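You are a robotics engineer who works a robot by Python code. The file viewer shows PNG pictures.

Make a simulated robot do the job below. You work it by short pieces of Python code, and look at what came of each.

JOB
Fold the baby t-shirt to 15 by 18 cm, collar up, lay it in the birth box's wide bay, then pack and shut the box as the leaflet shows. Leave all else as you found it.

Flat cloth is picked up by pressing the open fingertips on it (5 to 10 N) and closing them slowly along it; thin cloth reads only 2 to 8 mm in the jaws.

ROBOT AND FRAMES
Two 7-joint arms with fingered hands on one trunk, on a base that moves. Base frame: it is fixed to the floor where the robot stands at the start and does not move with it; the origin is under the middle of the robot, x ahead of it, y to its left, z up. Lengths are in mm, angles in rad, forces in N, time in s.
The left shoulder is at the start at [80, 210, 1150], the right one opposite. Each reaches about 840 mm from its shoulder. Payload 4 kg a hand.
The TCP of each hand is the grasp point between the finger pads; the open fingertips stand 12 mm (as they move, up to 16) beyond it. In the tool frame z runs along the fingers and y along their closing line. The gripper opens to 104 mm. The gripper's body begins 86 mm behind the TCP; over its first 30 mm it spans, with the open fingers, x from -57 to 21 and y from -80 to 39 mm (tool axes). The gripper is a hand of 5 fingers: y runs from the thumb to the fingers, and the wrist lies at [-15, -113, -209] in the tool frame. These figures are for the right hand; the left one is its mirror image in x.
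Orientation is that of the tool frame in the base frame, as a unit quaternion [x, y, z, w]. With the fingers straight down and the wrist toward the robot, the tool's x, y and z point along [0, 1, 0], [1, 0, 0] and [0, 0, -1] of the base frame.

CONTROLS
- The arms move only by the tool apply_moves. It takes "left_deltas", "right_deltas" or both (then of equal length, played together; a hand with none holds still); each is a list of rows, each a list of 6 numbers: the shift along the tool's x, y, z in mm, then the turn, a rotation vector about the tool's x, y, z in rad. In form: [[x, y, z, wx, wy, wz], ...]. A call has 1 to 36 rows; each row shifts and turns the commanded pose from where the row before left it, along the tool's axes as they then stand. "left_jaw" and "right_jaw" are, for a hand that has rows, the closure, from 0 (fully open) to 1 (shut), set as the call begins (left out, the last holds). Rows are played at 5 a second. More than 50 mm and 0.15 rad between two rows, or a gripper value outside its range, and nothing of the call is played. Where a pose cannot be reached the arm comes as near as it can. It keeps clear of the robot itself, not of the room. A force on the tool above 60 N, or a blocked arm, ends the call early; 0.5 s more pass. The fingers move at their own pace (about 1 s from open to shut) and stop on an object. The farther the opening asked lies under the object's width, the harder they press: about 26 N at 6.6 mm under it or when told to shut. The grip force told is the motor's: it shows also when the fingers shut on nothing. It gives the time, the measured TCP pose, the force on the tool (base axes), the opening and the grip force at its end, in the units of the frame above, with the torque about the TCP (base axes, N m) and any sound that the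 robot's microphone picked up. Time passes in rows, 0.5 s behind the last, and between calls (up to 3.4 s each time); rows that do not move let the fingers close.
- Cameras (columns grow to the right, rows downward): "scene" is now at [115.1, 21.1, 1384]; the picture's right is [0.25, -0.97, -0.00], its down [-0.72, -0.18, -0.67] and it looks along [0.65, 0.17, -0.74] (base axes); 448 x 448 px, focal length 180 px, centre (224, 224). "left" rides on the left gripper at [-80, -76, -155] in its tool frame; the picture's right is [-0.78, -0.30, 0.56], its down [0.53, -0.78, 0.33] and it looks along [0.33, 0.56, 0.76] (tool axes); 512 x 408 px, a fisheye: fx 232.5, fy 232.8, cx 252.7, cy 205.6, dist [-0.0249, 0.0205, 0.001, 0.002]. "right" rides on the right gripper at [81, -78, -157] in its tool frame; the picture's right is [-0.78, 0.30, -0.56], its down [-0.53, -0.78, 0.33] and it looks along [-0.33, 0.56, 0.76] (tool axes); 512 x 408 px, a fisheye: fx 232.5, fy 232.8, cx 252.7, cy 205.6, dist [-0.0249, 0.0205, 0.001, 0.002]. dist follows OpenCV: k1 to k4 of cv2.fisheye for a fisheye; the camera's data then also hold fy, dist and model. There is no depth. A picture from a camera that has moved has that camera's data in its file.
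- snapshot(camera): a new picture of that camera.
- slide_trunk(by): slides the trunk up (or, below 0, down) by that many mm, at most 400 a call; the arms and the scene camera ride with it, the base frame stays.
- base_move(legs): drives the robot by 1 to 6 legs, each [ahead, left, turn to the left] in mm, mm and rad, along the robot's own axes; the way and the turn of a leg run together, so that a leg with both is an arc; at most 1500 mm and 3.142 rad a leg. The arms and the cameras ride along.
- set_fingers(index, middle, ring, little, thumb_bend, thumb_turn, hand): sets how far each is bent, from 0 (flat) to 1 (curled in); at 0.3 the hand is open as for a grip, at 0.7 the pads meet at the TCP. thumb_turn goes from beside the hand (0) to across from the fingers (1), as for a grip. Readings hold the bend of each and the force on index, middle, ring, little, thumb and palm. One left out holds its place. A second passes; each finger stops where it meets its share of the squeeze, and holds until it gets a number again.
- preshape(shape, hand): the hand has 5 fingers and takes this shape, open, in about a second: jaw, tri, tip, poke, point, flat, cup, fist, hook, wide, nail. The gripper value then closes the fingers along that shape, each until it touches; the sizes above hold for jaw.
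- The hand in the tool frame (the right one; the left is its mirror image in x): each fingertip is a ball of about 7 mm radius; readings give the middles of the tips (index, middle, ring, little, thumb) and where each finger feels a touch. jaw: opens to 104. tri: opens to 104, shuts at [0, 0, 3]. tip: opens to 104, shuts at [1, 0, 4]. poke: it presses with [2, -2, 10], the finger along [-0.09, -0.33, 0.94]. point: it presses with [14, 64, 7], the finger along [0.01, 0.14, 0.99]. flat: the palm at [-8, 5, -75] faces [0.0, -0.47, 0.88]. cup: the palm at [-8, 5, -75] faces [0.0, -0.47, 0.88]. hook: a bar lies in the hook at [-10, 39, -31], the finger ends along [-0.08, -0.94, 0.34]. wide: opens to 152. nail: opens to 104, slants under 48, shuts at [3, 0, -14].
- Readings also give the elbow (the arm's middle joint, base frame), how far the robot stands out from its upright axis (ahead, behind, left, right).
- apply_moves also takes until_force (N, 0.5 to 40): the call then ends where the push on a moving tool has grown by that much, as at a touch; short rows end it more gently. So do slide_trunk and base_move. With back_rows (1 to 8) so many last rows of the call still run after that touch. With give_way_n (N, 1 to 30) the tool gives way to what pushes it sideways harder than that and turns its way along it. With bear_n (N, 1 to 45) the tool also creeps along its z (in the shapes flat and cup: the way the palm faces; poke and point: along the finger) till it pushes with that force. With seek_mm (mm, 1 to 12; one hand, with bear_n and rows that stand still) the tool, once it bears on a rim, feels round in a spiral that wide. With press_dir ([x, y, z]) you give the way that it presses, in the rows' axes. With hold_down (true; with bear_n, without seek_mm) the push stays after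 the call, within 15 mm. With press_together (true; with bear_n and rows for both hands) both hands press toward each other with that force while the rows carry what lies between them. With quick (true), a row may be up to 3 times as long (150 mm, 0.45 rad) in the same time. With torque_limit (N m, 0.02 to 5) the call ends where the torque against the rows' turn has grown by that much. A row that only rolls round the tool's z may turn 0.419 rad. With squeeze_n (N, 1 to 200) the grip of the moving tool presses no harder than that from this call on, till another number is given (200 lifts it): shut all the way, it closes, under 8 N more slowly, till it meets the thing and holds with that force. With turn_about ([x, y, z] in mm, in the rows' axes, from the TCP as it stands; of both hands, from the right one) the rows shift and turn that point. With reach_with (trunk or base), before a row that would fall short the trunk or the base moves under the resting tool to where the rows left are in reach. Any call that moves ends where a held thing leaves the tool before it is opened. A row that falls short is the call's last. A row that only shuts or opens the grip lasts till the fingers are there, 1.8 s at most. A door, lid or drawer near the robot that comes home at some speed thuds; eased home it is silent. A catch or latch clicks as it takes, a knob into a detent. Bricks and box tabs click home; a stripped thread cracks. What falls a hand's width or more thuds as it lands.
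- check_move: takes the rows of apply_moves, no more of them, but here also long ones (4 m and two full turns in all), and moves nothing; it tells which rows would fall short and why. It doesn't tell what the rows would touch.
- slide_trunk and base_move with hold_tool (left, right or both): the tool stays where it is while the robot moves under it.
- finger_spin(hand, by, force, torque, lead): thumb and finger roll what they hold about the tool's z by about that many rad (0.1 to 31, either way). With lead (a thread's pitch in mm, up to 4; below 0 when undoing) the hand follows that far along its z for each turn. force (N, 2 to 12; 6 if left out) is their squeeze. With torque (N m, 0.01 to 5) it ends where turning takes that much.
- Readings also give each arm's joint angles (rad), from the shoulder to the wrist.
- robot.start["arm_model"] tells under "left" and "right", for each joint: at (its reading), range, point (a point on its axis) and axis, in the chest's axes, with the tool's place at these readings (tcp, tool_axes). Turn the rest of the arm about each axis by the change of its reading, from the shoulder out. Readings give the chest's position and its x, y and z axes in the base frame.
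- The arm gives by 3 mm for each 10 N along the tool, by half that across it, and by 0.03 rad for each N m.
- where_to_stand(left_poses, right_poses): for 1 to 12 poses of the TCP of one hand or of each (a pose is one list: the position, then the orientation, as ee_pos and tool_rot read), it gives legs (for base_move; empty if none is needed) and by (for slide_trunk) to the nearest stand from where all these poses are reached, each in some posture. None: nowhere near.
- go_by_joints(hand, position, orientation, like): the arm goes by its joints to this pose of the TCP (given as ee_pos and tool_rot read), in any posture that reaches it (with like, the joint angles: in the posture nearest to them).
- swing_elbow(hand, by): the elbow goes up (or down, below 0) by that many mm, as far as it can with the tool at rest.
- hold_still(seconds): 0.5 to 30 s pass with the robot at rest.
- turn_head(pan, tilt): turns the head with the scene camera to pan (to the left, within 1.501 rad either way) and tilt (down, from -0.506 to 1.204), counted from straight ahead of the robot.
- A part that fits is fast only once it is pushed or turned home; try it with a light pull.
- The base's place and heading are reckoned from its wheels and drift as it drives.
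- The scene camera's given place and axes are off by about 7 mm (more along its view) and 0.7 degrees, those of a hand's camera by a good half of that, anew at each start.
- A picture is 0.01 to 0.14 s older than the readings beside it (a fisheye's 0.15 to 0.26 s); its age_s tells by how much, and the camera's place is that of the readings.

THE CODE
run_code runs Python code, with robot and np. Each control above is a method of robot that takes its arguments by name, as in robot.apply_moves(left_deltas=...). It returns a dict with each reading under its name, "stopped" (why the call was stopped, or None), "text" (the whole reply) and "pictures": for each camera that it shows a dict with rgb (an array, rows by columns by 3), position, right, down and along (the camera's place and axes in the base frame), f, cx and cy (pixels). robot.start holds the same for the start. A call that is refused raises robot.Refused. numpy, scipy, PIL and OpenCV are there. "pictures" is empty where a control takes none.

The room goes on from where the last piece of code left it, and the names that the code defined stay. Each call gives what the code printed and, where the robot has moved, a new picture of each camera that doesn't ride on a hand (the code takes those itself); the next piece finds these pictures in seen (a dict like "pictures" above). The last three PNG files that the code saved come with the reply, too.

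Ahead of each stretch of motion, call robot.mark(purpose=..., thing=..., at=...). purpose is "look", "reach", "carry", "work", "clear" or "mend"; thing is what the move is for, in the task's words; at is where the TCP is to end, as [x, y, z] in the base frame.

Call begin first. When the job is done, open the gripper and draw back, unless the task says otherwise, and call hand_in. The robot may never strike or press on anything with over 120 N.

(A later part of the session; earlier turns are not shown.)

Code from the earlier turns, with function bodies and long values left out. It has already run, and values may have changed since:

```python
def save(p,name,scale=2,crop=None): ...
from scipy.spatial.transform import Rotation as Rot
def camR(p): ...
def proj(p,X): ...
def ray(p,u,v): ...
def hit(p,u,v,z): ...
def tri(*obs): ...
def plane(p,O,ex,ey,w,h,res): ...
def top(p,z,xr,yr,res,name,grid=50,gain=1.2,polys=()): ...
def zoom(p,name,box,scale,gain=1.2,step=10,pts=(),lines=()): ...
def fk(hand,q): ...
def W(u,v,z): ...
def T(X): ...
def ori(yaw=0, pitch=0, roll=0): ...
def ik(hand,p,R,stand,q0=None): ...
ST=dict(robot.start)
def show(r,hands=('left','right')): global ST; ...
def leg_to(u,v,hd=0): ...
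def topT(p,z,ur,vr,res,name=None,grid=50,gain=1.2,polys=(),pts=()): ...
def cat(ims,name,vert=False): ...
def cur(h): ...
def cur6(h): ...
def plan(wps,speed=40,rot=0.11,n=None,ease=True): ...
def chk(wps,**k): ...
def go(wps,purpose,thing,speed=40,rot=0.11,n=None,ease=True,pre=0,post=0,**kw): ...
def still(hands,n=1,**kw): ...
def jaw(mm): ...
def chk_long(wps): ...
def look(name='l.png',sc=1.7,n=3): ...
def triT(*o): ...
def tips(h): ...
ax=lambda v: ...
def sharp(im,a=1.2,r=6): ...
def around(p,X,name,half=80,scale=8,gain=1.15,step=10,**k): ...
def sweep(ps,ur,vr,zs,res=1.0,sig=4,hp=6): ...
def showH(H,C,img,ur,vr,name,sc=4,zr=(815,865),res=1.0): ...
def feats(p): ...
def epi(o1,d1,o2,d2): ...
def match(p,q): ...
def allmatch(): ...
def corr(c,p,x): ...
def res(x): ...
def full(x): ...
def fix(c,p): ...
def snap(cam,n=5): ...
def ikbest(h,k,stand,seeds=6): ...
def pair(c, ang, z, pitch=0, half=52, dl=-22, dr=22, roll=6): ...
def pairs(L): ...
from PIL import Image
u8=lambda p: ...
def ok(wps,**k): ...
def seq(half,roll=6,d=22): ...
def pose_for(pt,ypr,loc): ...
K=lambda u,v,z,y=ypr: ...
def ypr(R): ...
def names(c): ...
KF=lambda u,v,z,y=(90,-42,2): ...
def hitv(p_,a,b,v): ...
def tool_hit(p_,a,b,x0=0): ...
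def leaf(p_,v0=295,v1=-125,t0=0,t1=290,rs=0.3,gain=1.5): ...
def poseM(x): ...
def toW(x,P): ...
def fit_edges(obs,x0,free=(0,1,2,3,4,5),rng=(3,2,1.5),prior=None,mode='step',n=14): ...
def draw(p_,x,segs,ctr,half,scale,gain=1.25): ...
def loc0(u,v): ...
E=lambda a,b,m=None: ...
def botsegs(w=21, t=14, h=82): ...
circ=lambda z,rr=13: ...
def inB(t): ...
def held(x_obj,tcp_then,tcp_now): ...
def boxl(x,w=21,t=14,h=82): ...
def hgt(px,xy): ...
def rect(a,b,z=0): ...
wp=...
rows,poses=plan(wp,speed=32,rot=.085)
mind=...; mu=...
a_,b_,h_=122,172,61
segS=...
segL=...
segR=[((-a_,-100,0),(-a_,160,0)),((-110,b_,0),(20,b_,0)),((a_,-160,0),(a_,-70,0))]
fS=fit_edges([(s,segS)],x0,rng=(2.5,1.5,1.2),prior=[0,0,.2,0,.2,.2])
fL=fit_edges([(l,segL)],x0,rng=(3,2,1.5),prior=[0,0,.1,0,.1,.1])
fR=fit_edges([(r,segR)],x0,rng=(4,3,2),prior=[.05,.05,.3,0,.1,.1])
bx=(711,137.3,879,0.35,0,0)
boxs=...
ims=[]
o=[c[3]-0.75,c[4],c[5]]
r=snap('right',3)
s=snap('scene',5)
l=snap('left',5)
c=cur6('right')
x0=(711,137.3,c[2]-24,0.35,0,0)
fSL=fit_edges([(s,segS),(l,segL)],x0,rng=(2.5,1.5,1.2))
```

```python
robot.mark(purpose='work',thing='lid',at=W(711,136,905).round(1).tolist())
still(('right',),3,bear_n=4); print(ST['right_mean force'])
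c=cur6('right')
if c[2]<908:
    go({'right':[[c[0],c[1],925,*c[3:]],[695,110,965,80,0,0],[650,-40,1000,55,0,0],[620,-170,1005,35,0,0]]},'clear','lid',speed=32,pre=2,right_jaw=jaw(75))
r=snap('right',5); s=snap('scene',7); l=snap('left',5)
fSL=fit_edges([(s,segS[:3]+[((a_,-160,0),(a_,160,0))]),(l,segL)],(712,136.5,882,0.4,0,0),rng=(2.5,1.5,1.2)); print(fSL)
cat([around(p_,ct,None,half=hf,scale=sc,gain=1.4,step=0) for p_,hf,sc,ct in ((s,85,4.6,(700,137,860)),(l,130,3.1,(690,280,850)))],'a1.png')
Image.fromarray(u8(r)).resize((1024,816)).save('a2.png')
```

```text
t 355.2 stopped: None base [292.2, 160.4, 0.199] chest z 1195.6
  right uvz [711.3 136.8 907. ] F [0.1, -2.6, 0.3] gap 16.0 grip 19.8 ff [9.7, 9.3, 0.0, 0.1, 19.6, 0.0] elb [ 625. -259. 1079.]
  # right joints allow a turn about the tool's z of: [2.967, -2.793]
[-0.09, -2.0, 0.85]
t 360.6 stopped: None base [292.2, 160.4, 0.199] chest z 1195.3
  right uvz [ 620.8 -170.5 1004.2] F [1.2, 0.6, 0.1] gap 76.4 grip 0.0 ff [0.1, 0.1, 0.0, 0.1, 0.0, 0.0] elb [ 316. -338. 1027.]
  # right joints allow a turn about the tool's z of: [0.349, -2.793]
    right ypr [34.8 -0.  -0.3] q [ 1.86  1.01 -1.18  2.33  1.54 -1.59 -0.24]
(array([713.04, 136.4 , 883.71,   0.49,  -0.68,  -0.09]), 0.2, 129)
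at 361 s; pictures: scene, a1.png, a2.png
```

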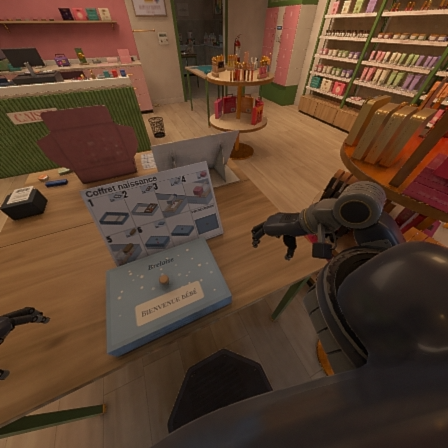

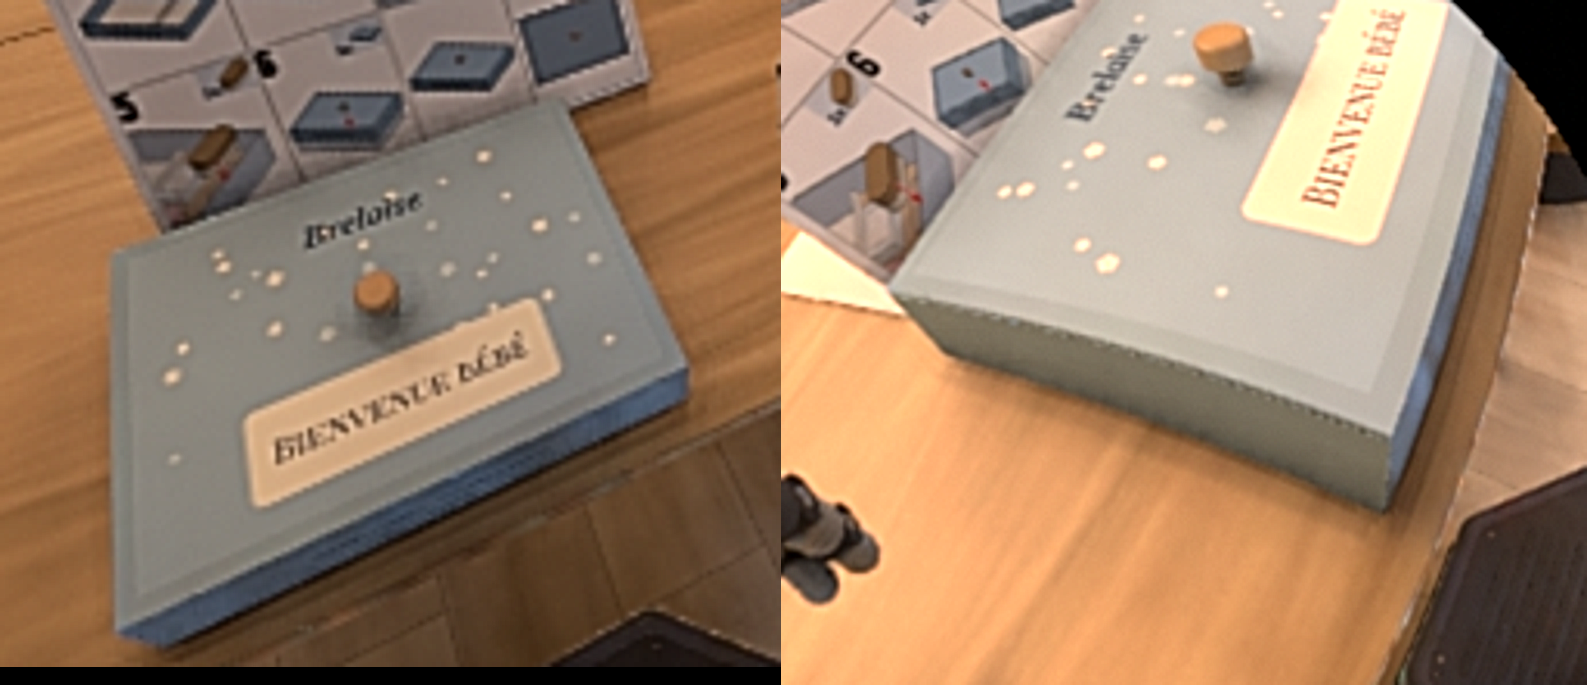

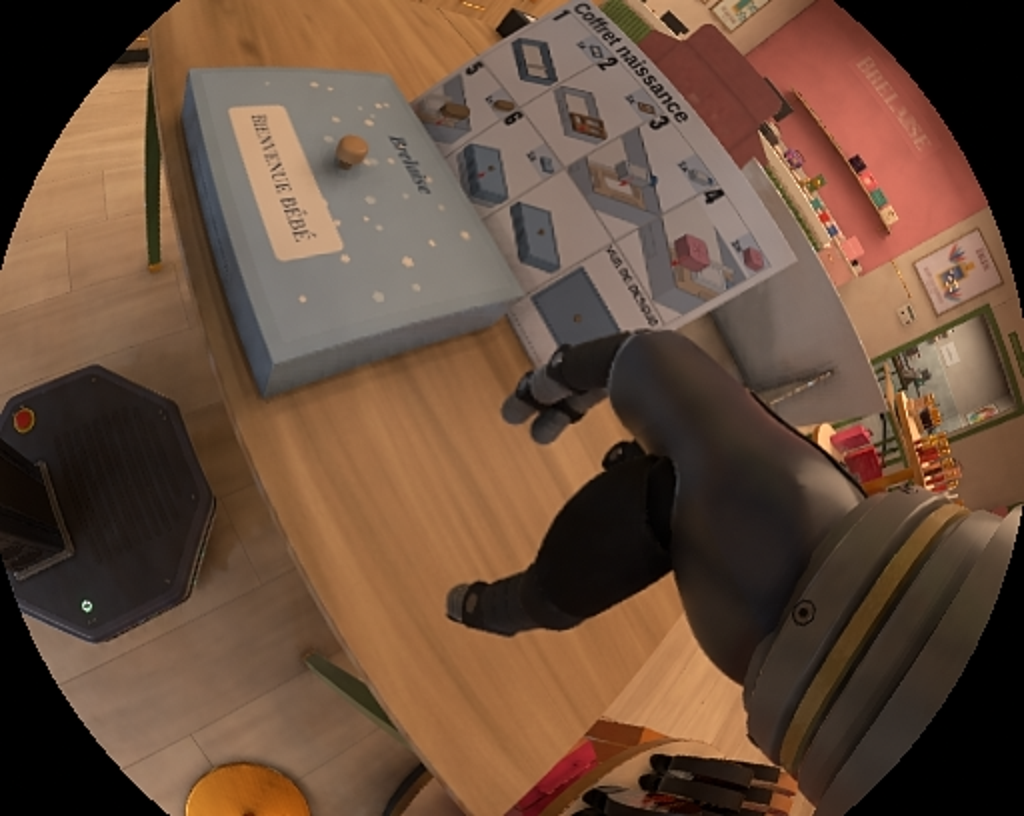

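Request:
hand_in()

```text
Handed in.
```

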